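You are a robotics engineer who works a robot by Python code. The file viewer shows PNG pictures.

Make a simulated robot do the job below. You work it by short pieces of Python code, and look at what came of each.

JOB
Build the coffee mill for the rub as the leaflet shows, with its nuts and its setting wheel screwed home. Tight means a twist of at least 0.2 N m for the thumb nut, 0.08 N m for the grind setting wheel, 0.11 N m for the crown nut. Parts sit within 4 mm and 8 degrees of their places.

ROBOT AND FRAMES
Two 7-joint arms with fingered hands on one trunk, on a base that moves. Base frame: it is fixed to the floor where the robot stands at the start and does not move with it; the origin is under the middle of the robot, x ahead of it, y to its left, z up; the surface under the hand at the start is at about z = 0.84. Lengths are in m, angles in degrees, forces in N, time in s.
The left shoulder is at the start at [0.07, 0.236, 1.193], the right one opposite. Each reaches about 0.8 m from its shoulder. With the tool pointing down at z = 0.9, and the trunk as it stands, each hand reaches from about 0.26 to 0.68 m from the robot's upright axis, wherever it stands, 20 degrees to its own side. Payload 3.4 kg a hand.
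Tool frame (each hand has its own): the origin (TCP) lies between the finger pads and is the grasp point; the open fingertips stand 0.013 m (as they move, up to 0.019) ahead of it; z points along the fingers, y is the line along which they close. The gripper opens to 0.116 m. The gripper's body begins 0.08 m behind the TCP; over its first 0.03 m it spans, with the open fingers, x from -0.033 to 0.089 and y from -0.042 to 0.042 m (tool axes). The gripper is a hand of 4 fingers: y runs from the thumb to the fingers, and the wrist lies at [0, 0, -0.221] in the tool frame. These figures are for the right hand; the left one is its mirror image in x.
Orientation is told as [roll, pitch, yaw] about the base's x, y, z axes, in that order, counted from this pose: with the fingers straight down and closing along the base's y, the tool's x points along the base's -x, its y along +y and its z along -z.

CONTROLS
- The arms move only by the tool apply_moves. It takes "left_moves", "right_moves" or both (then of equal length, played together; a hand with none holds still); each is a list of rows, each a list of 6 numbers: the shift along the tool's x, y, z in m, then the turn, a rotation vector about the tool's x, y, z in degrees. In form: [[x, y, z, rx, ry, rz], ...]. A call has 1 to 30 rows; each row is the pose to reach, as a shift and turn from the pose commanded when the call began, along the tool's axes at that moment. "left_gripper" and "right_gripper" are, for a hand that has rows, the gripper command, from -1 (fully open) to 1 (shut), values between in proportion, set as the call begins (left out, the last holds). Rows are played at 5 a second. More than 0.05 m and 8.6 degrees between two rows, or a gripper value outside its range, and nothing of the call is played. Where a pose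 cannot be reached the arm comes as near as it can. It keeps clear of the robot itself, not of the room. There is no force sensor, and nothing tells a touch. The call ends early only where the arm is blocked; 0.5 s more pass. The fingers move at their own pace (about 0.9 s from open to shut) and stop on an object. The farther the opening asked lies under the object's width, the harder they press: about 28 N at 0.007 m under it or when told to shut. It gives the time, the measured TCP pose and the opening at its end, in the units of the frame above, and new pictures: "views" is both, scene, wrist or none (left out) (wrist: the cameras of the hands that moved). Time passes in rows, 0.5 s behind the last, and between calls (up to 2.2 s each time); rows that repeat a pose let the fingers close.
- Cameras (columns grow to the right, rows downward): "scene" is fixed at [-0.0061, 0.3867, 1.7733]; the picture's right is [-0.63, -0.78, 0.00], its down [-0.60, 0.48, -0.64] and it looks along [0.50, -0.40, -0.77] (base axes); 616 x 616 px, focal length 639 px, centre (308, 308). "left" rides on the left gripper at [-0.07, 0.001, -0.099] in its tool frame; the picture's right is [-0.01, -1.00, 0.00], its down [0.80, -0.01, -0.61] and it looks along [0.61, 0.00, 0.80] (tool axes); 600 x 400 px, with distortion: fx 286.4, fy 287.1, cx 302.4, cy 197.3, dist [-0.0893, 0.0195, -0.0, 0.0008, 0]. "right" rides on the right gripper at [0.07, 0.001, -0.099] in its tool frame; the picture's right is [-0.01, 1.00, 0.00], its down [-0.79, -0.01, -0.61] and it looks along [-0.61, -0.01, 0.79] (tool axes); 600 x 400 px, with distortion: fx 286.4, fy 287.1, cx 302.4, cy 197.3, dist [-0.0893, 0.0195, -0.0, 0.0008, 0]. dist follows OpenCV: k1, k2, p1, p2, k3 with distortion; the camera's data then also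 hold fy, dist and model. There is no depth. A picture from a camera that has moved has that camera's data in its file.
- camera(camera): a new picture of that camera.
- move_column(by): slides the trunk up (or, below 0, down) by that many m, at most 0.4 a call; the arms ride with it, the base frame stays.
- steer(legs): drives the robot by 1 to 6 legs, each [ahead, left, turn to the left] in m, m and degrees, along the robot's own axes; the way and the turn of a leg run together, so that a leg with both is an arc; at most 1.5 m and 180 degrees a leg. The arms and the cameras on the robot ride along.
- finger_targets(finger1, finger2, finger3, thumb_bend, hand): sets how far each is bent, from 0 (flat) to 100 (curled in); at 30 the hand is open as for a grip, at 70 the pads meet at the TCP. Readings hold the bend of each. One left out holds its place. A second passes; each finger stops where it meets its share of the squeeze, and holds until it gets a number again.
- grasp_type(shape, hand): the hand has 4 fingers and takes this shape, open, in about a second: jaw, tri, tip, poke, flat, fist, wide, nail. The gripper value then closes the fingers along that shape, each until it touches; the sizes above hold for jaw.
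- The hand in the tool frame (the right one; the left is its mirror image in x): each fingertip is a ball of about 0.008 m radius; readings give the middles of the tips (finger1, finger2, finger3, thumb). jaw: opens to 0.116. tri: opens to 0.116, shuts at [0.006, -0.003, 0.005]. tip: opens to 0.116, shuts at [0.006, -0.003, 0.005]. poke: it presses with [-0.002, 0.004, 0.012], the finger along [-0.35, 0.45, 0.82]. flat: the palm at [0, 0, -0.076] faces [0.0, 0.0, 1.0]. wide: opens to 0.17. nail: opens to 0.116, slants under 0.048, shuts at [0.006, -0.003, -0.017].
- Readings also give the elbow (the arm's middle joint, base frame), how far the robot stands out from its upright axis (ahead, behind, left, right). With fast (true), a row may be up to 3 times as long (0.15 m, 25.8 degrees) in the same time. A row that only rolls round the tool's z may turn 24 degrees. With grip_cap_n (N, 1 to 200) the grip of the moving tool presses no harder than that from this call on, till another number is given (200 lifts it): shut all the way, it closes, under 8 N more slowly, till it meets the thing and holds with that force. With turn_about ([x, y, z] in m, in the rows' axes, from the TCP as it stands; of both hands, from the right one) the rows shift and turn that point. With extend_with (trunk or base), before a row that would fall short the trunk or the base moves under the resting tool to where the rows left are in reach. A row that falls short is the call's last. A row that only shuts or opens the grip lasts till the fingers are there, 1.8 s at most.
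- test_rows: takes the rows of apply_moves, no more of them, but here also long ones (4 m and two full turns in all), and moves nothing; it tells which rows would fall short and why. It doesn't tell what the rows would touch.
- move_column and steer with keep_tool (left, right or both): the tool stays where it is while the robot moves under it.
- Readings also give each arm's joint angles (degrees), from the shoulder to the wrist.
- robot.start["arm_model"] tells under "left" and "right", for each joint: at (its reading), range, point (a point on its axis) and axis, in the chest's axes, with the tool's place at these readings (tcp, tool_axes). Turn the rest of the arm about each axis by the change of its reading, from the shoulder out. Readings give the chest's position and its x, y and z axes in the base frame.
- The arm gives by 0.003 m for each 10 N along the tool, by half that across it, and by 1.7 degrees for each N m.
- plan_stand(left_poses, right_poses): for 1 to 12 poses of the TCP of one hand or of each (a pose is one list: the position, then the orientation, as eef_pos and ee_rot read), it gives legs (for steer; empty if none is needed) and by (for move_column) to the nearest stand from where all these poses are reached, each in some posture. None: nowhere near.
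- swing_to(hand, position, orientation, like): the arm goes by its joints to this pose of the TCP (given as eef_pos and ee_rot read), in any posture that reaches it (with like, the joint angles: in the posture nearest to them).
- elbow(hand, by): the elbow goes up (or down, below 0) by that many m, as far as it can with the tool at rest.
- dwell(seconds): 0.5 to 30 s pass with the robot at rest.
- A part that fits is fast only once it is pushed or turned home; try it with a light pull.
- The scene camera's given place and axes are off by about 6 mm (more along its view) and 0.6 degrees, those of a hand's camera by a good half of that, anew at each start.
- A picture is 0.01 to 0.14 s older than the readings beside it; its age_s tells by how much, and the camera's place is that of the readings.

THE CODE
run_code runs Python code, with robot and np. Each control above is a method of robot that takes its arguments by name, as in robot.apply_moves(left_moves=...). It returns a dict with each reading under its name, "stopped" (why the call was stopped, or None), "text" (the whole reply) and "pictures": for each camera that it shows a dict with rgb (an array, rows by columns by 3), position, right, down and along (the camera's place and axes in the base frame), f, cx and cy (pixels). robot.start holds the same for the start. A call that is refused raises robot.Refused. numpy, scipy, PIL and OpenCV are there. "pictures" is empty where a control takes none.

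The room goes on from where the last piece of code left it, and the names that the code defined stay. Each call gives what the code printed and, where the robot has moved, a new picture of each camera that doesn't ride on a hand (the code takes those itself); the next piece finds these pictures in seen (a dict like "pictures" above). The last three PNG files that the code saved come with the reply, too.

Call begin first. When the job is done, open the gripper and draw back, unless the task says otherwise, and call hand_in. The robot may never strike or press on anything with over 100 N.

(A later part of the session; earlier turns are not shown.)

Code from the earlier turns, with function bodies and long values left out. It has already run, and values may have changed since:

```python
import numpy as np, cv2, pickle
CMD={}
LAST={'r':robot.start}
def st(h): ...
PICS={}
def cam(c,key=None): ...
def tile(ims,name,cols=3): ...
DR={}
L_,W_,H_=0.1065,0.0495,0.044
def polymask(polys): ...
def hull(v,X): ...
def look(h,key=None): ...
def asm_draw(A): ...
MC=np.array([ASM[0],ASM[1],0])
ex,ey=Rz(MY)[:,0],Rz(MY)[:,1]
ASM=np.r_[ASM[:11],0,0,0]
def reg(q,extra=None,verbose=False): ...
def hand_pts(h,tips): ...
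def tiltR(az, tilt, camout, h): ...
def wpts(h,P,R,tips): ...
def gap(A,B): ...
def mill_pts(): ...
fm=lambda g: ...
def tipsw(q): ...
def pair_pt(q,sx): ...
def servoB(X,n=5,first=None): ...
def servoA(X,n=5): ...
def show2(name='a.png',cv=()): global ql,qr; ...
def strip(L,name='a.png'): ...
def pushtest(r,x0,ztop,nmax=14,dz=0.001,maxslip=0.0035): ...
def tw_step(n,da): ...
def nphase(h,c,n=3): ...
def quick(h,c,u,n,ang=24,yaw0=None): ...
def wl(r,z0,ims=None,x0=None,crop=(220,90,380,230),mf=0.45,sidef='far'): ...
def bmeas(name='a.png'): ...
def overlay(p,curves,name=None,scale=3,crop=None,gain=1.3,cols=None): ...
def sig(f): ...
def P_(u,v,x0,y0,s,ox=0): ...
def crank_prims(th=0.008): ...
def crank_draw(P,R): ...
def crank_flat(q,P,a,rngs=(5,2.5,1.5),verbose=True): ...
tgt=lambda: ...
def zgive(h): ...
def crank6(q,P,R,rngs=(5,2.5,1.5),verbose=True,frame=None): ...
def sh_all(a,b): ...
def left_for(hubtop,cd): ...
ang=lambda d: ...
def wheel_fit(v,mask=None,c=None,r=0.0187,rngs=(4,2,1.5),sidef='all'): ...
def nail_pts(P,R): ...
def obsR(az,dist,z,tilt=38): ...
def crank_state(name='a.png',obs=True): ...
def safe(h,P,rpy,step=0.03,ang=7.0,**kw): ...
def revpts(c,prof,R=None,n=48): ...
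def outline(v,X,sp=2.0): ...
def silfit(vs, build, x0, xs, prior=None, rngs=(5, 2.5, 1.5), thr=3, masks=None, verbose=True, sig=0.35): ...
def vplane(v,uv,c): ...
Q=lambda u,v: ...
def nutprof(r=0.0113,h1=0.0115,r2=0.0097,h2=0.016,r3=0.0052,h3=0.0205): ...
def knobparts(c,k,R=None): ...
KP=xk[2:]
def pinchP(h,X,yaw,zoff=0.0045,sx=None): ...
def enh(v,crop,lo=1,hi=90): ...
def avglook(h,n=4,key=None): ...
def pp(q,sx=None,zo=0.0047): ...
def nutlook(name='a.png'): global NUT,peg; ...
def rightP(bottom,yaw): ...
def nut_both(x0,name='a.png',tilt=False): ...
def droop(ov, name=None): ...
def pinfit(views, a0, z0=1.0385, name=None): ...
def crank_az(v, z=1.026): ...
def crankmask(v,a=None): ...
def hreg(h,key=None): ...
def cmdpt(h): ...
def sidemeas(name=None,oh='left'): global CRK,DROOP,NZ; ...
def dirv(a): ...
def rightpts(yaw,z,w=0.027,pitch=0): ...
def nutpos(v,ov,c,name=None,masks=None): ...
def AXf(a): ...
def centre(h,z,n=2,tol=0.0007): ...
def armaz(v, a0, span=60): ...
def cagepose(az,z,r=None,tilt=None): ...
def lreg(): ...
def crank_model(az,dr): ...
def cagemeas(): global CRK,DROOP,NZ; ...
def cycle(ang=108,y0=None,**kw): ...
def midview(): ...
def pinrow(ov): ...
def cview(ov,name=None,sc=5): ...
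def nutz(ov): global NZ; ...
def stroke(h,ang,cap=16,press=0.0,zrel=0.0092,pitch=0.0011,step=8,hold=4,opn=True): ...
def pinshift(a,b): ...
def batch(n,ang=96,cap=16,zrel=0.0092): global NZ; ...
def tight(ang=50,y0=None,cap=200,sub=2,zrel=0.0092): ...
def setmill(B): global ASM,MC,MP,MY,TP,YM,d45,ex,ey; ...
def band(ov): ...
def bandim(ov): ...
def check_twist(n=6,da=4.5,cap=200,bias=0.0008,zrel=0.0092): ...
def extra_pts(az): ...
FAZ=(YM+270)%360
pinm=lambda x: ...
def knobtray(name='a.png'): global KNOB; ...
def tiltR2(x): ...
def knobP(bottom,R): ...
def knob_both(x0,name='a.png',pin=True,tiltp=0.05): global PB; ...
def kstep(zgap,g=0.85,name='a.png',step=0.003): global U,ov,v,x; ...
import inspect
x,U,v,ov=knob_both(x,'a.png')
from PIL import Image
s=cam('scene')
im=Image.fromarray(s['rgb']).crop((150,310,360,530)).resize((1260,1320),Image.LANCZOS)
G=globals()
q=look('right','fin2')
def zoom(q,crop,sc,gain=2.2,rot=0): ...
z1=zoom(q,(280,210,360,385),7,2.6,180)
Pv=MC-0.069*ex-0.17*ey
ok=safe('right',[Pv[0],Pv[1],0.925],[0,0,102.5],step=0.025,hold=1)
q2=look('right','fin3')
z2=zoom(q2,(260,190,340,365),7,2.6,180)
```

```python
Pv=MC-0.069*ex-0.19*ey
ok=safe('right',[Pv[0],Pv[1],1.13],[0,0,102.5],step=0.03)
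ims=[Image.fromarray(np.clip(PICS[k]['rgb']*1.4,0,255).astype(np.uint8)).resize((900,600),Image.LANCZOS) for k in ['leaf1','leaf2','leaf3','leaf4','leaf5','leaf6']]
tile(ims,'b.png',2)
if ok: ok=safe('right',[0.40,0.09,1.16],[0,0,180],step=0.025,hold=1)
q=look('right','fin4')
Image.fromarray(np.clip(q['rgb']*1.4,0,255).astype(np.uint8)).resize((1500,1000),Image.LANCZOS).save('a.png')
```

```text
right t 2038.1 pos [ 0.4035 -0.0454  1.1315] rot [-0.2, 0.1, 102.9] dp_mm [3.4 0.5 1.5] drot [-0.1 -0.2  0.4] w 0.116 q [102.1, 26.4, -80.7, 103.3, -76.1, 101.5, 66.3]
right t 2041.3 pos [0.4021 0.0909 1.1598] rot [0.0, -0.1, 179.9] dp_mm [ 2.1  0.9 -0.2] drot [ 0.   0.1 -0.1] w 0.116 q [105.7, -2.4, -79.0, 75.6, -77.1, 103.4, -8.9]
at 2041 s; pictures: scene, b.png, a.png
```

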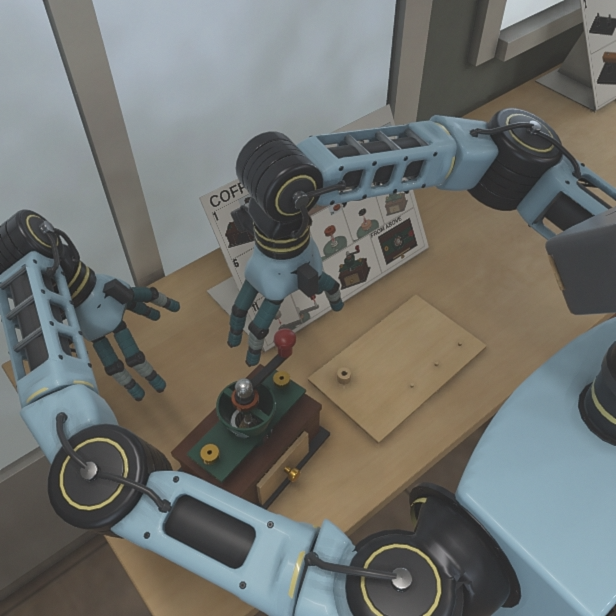

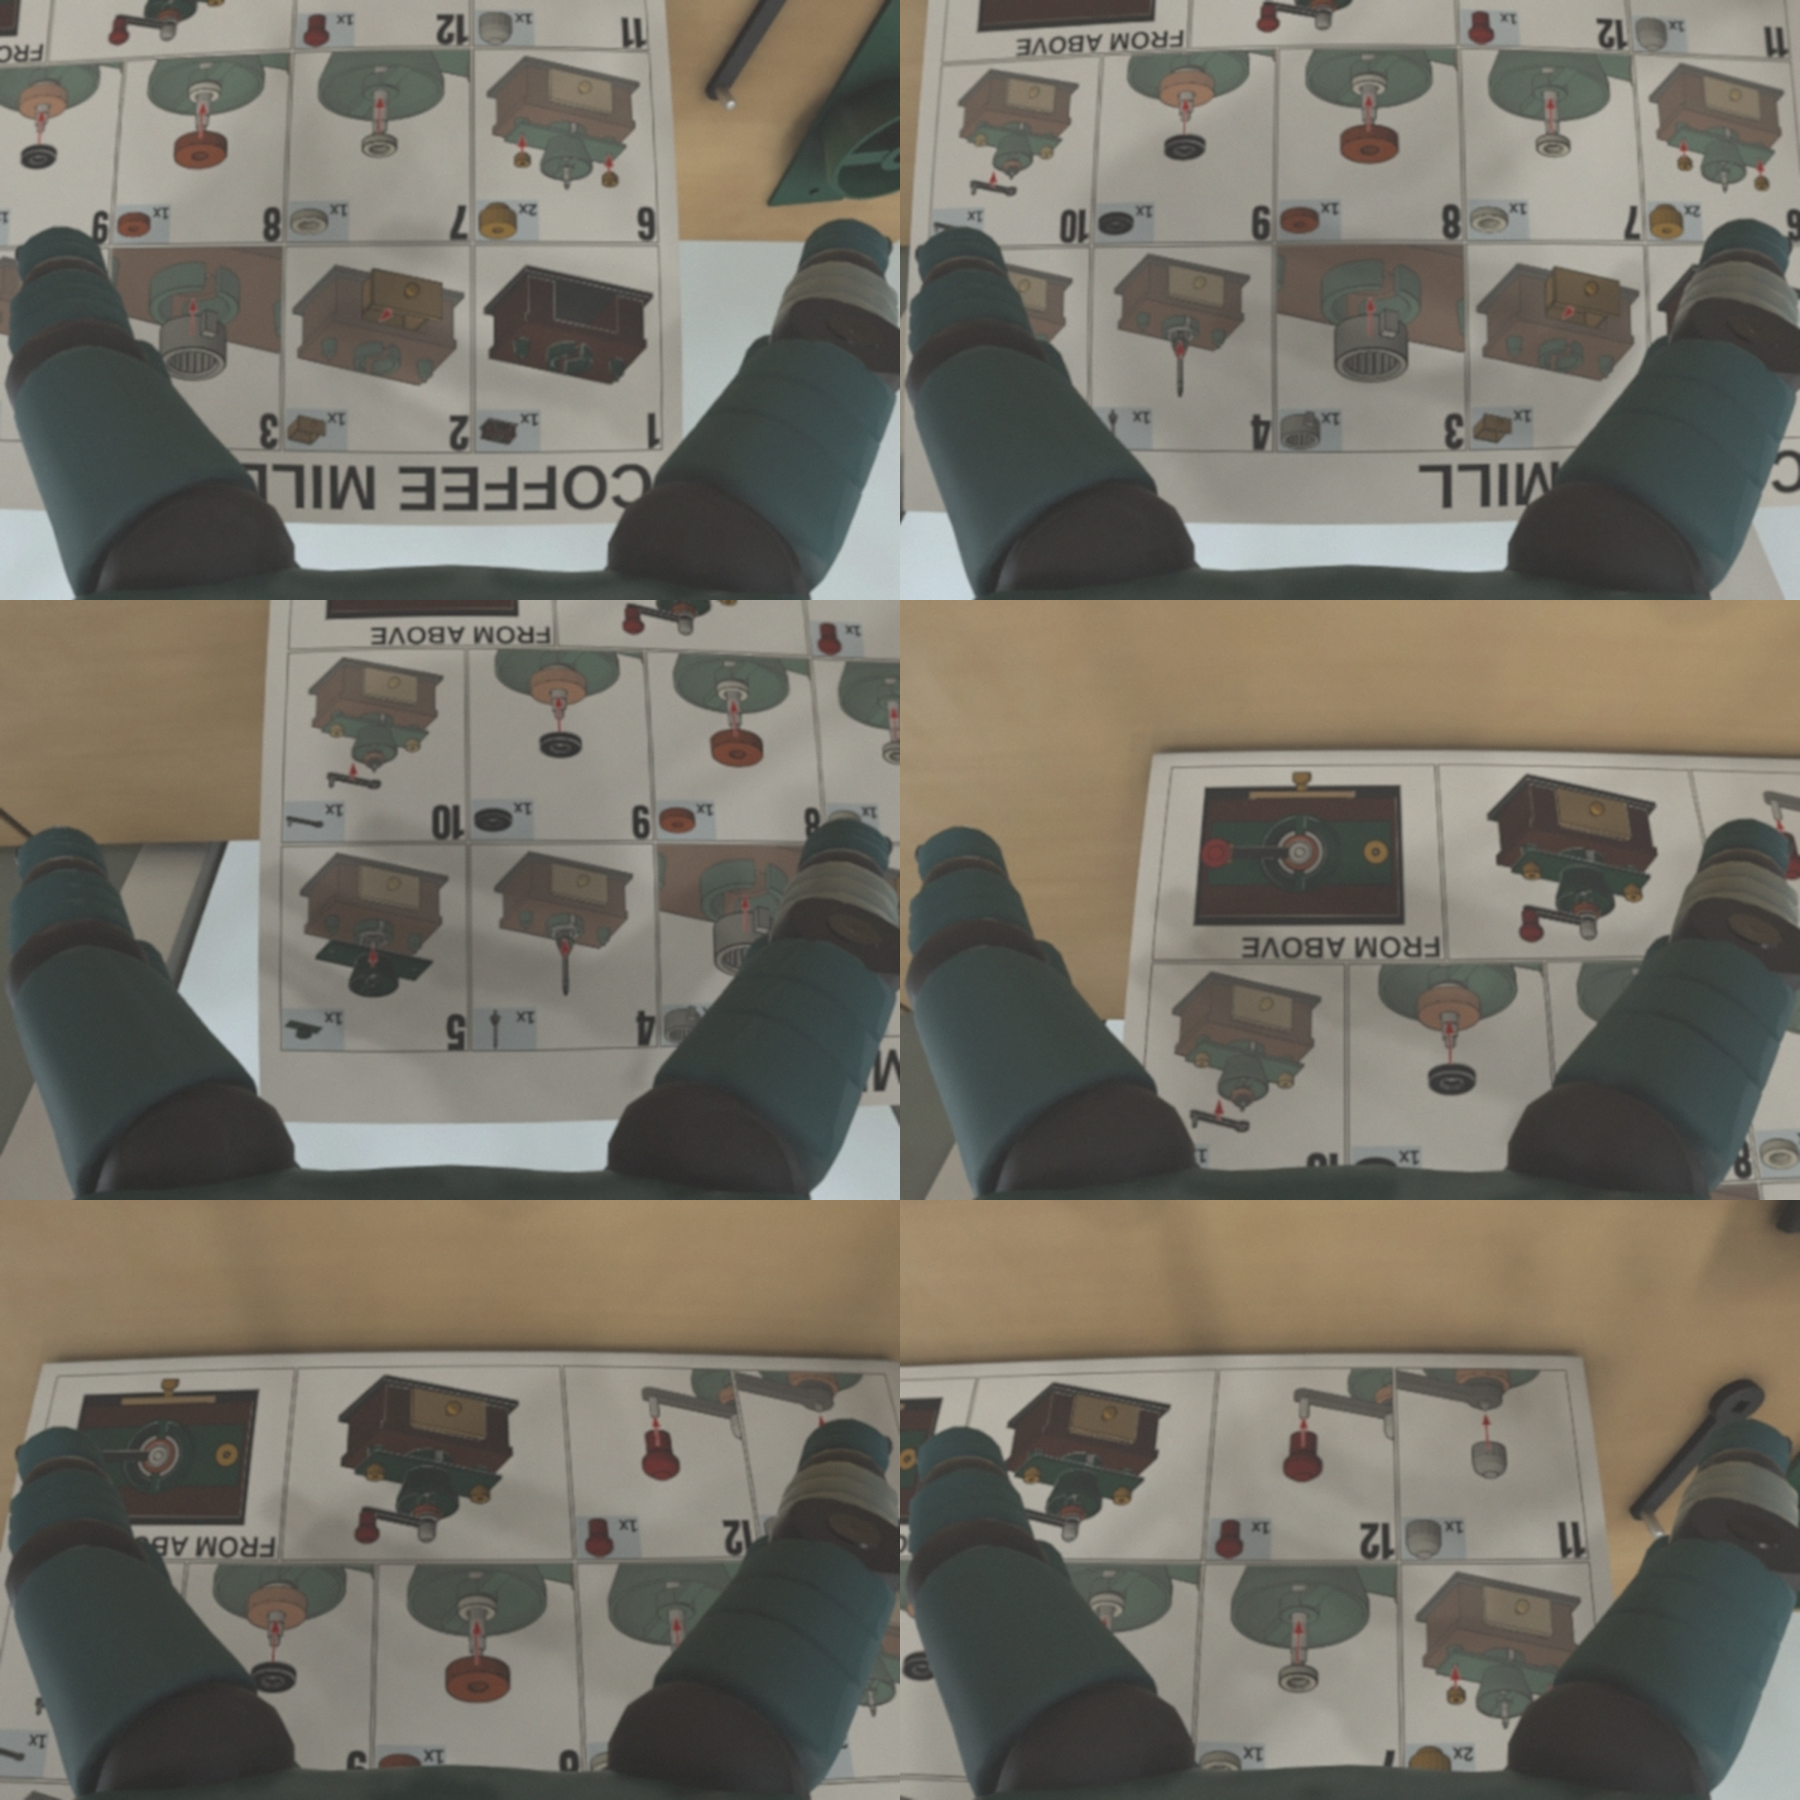

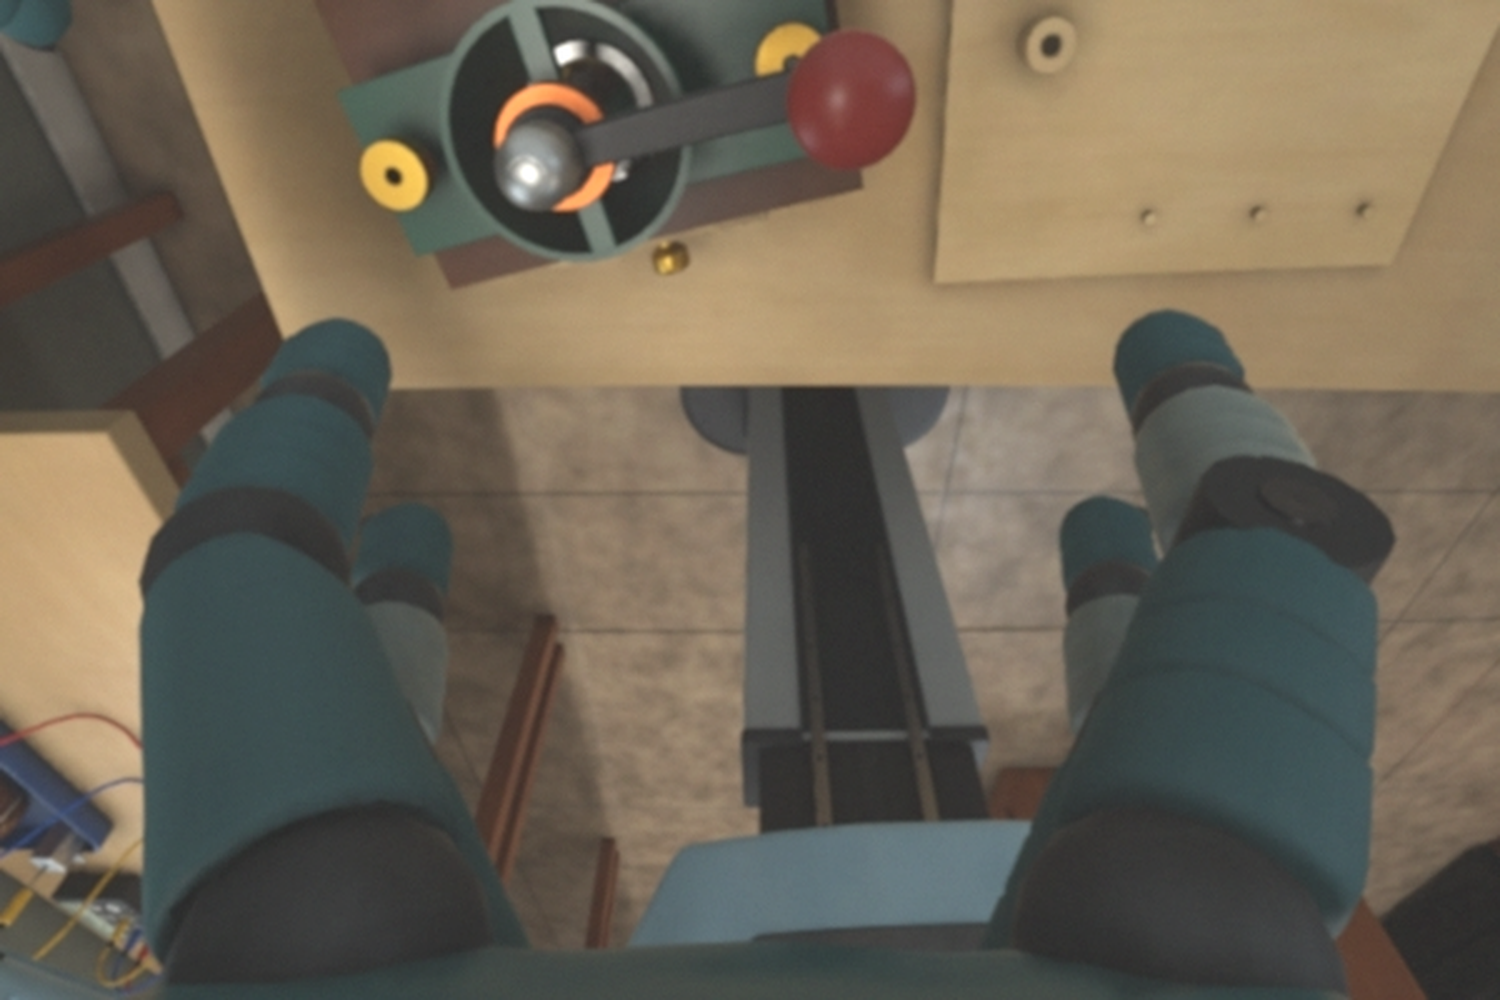

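```python
KM=polymask([hull(q,X)[:,0].astype(int) for X in knobparts(x[:3],KP*1.15)])
v=reg(q,extra=KM|crankmask(q))
print('arm az',armaz(v,282,15),'target',FAZ)
ok=safe('right',[0.40,-0.16,1.16],[0,0,130],step=0.03)
ok=safe('right',[0.38,-0.26,1.14],[0,0,90],step=0.03) and ok
print(ok,LAST['bad'])
R_l=tiltR(50,10,True,'left')[0]
ok=safe('left',[0.50,0.30,1.14],R_l,step=0.02,ang=4)
print(ok,LAST['bad'])
q=look('left','fin5')
Image.fromarray(np.clip(q['rgb']*1.3,0,255).astype(np.uint8)).rotate(180).resize((1500,1000),Image.LANCZOS).save('a.png')
```

```text
arm az 281.5 target 282.4575429006035
right t 2043.7 pos [ 0.4035 -0.1605  1.1604] rot [0.0, -0.1, 130.1] dp_mm [ 3.5 -0.5  0.4] drot [0.1 0.1 0.1] w 0.116 q [109.6, 47.2, -83.2, 110.1, -69.7, 104.7, 26.2]
right t 2045.6 pos [ 0.3833 -0.2615  1.139 ] rot [-0.1, -0.2, 90.0] dp_mm [ 3.3 -1.5 -1. ] drot [ 0.2 -0.1 -0. ] w 0.116 q [110.8, 68.1, -86.8, 119.0, -71.8, 105.3, 53.6]
True False
left t 2048.0 pos [0.5042 0.2987 1.1421] rot [0.1, 9.8, 50.4] dp_mm [ 4.2 -1.3  2.1] drot [ 0.2 -0.1  0.4] w 0.1151 q [102.1, 51.0, -83.1, 76.6, -76.2, 109.4, -9.8]
True False
at 2048 s; pictures: scene, a.png
```

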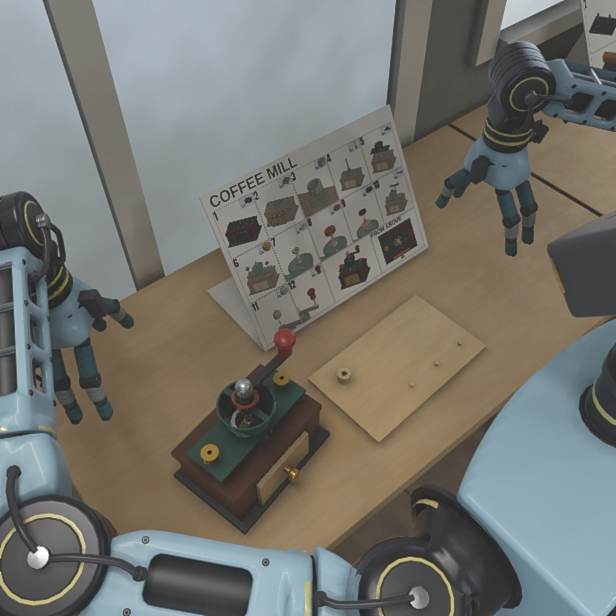

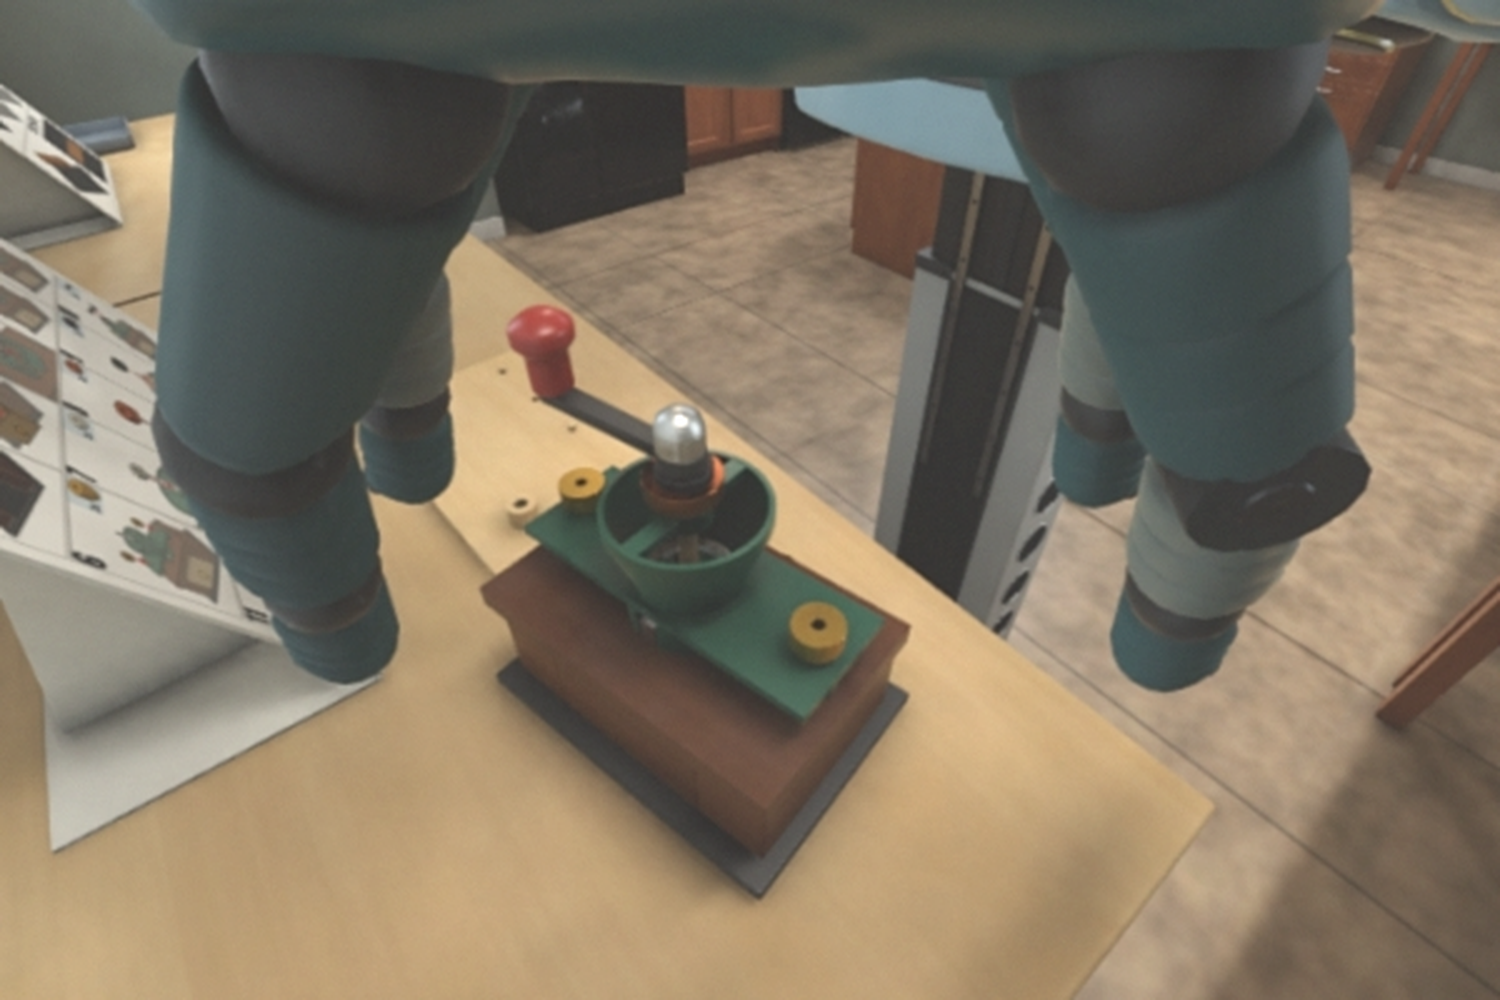

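```python
qa=look('left','fin6')
r_=robot.dwell(seconds=8)
qb=look('left','fin7')
d=np.abs(cv2.GaussianBlur(qa['rgb'].astype(np.float32),(0,0),1.2)-cv2.GaussianBlur(qb['rgb'].astype(np.float32),(0,0),1.2)).max(2)
print('largest change on the mill',d[40:290,230:410].max())
s=cam('scene')
tile([Image.fromarray(robot.start['pictures']['scene']['rgb']).resize((900,900),Image.LANCZOS),Image.fromarray(s['rgb']).resize((900,900),Image.LANCZOS)],'a.png',2)
st('left');st('right')
```

```text
largest change on the mill 9.304634
left t 2048.0 pos [0.5042 0.2987 1.1421] rot [0.1, 9.8, 50.4] dp_mm [ 4.2 -1.3  2.1] drot [ 0.2 -0.1  0.4] w 0.1151 q [102.1, 51.0, -83.1, 76.6, -76.2, 109.4, -9.8]
right t 2048.0 pos [ 0.3827 -0.2594  1.141 ] rot [0.0, -0.3, 90.3] dp_mm [2.7 0.6 1. ] drot [0.3 0.  0.3] w 0.116 q [110.9, 67.8, -86.7, 118.8, -71.6, 105.5, 53.6]
at 2056 s; pictures: scene, a.png
```

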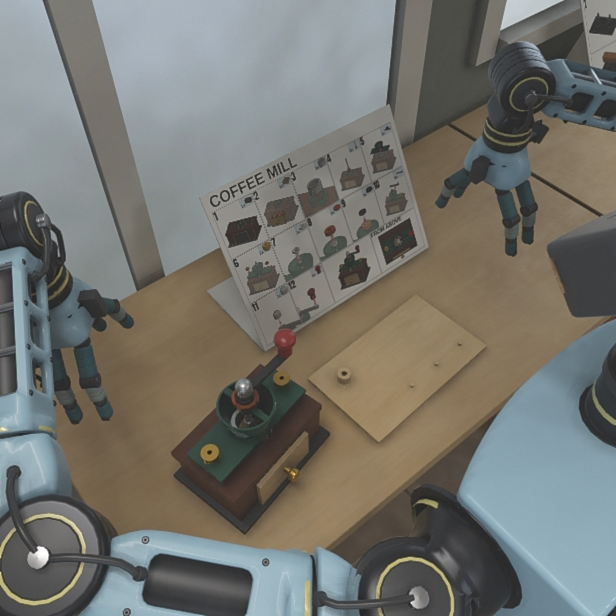

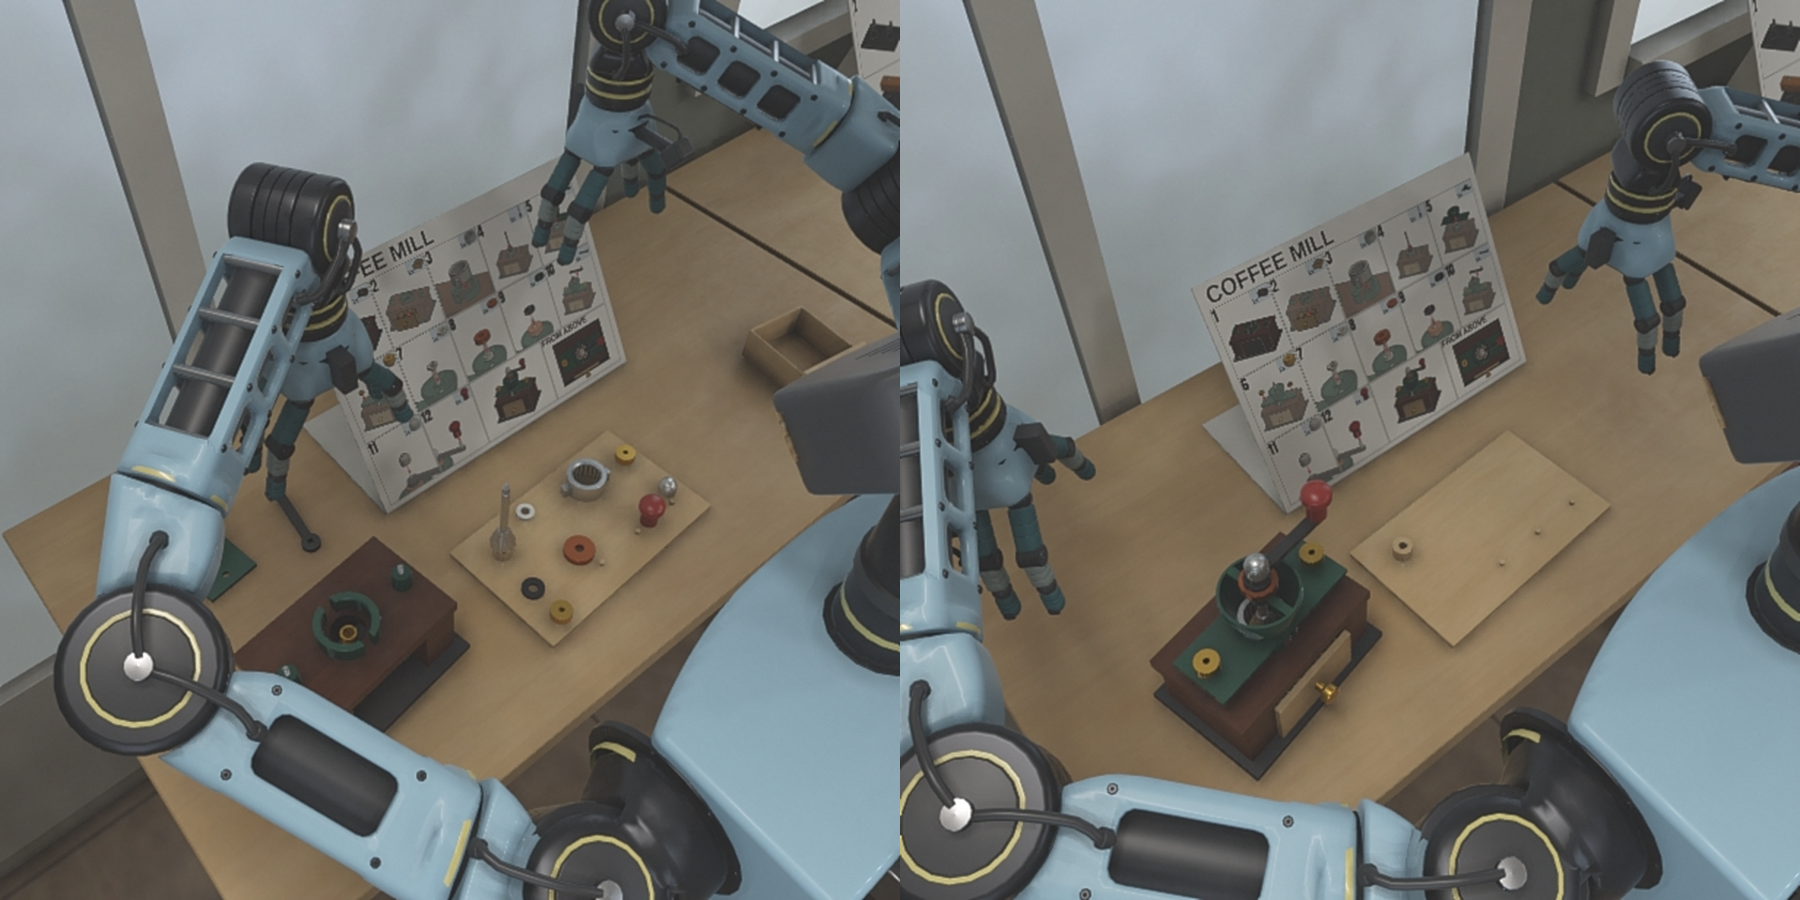

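Request:
hand_in()

```text
Handed in.
```

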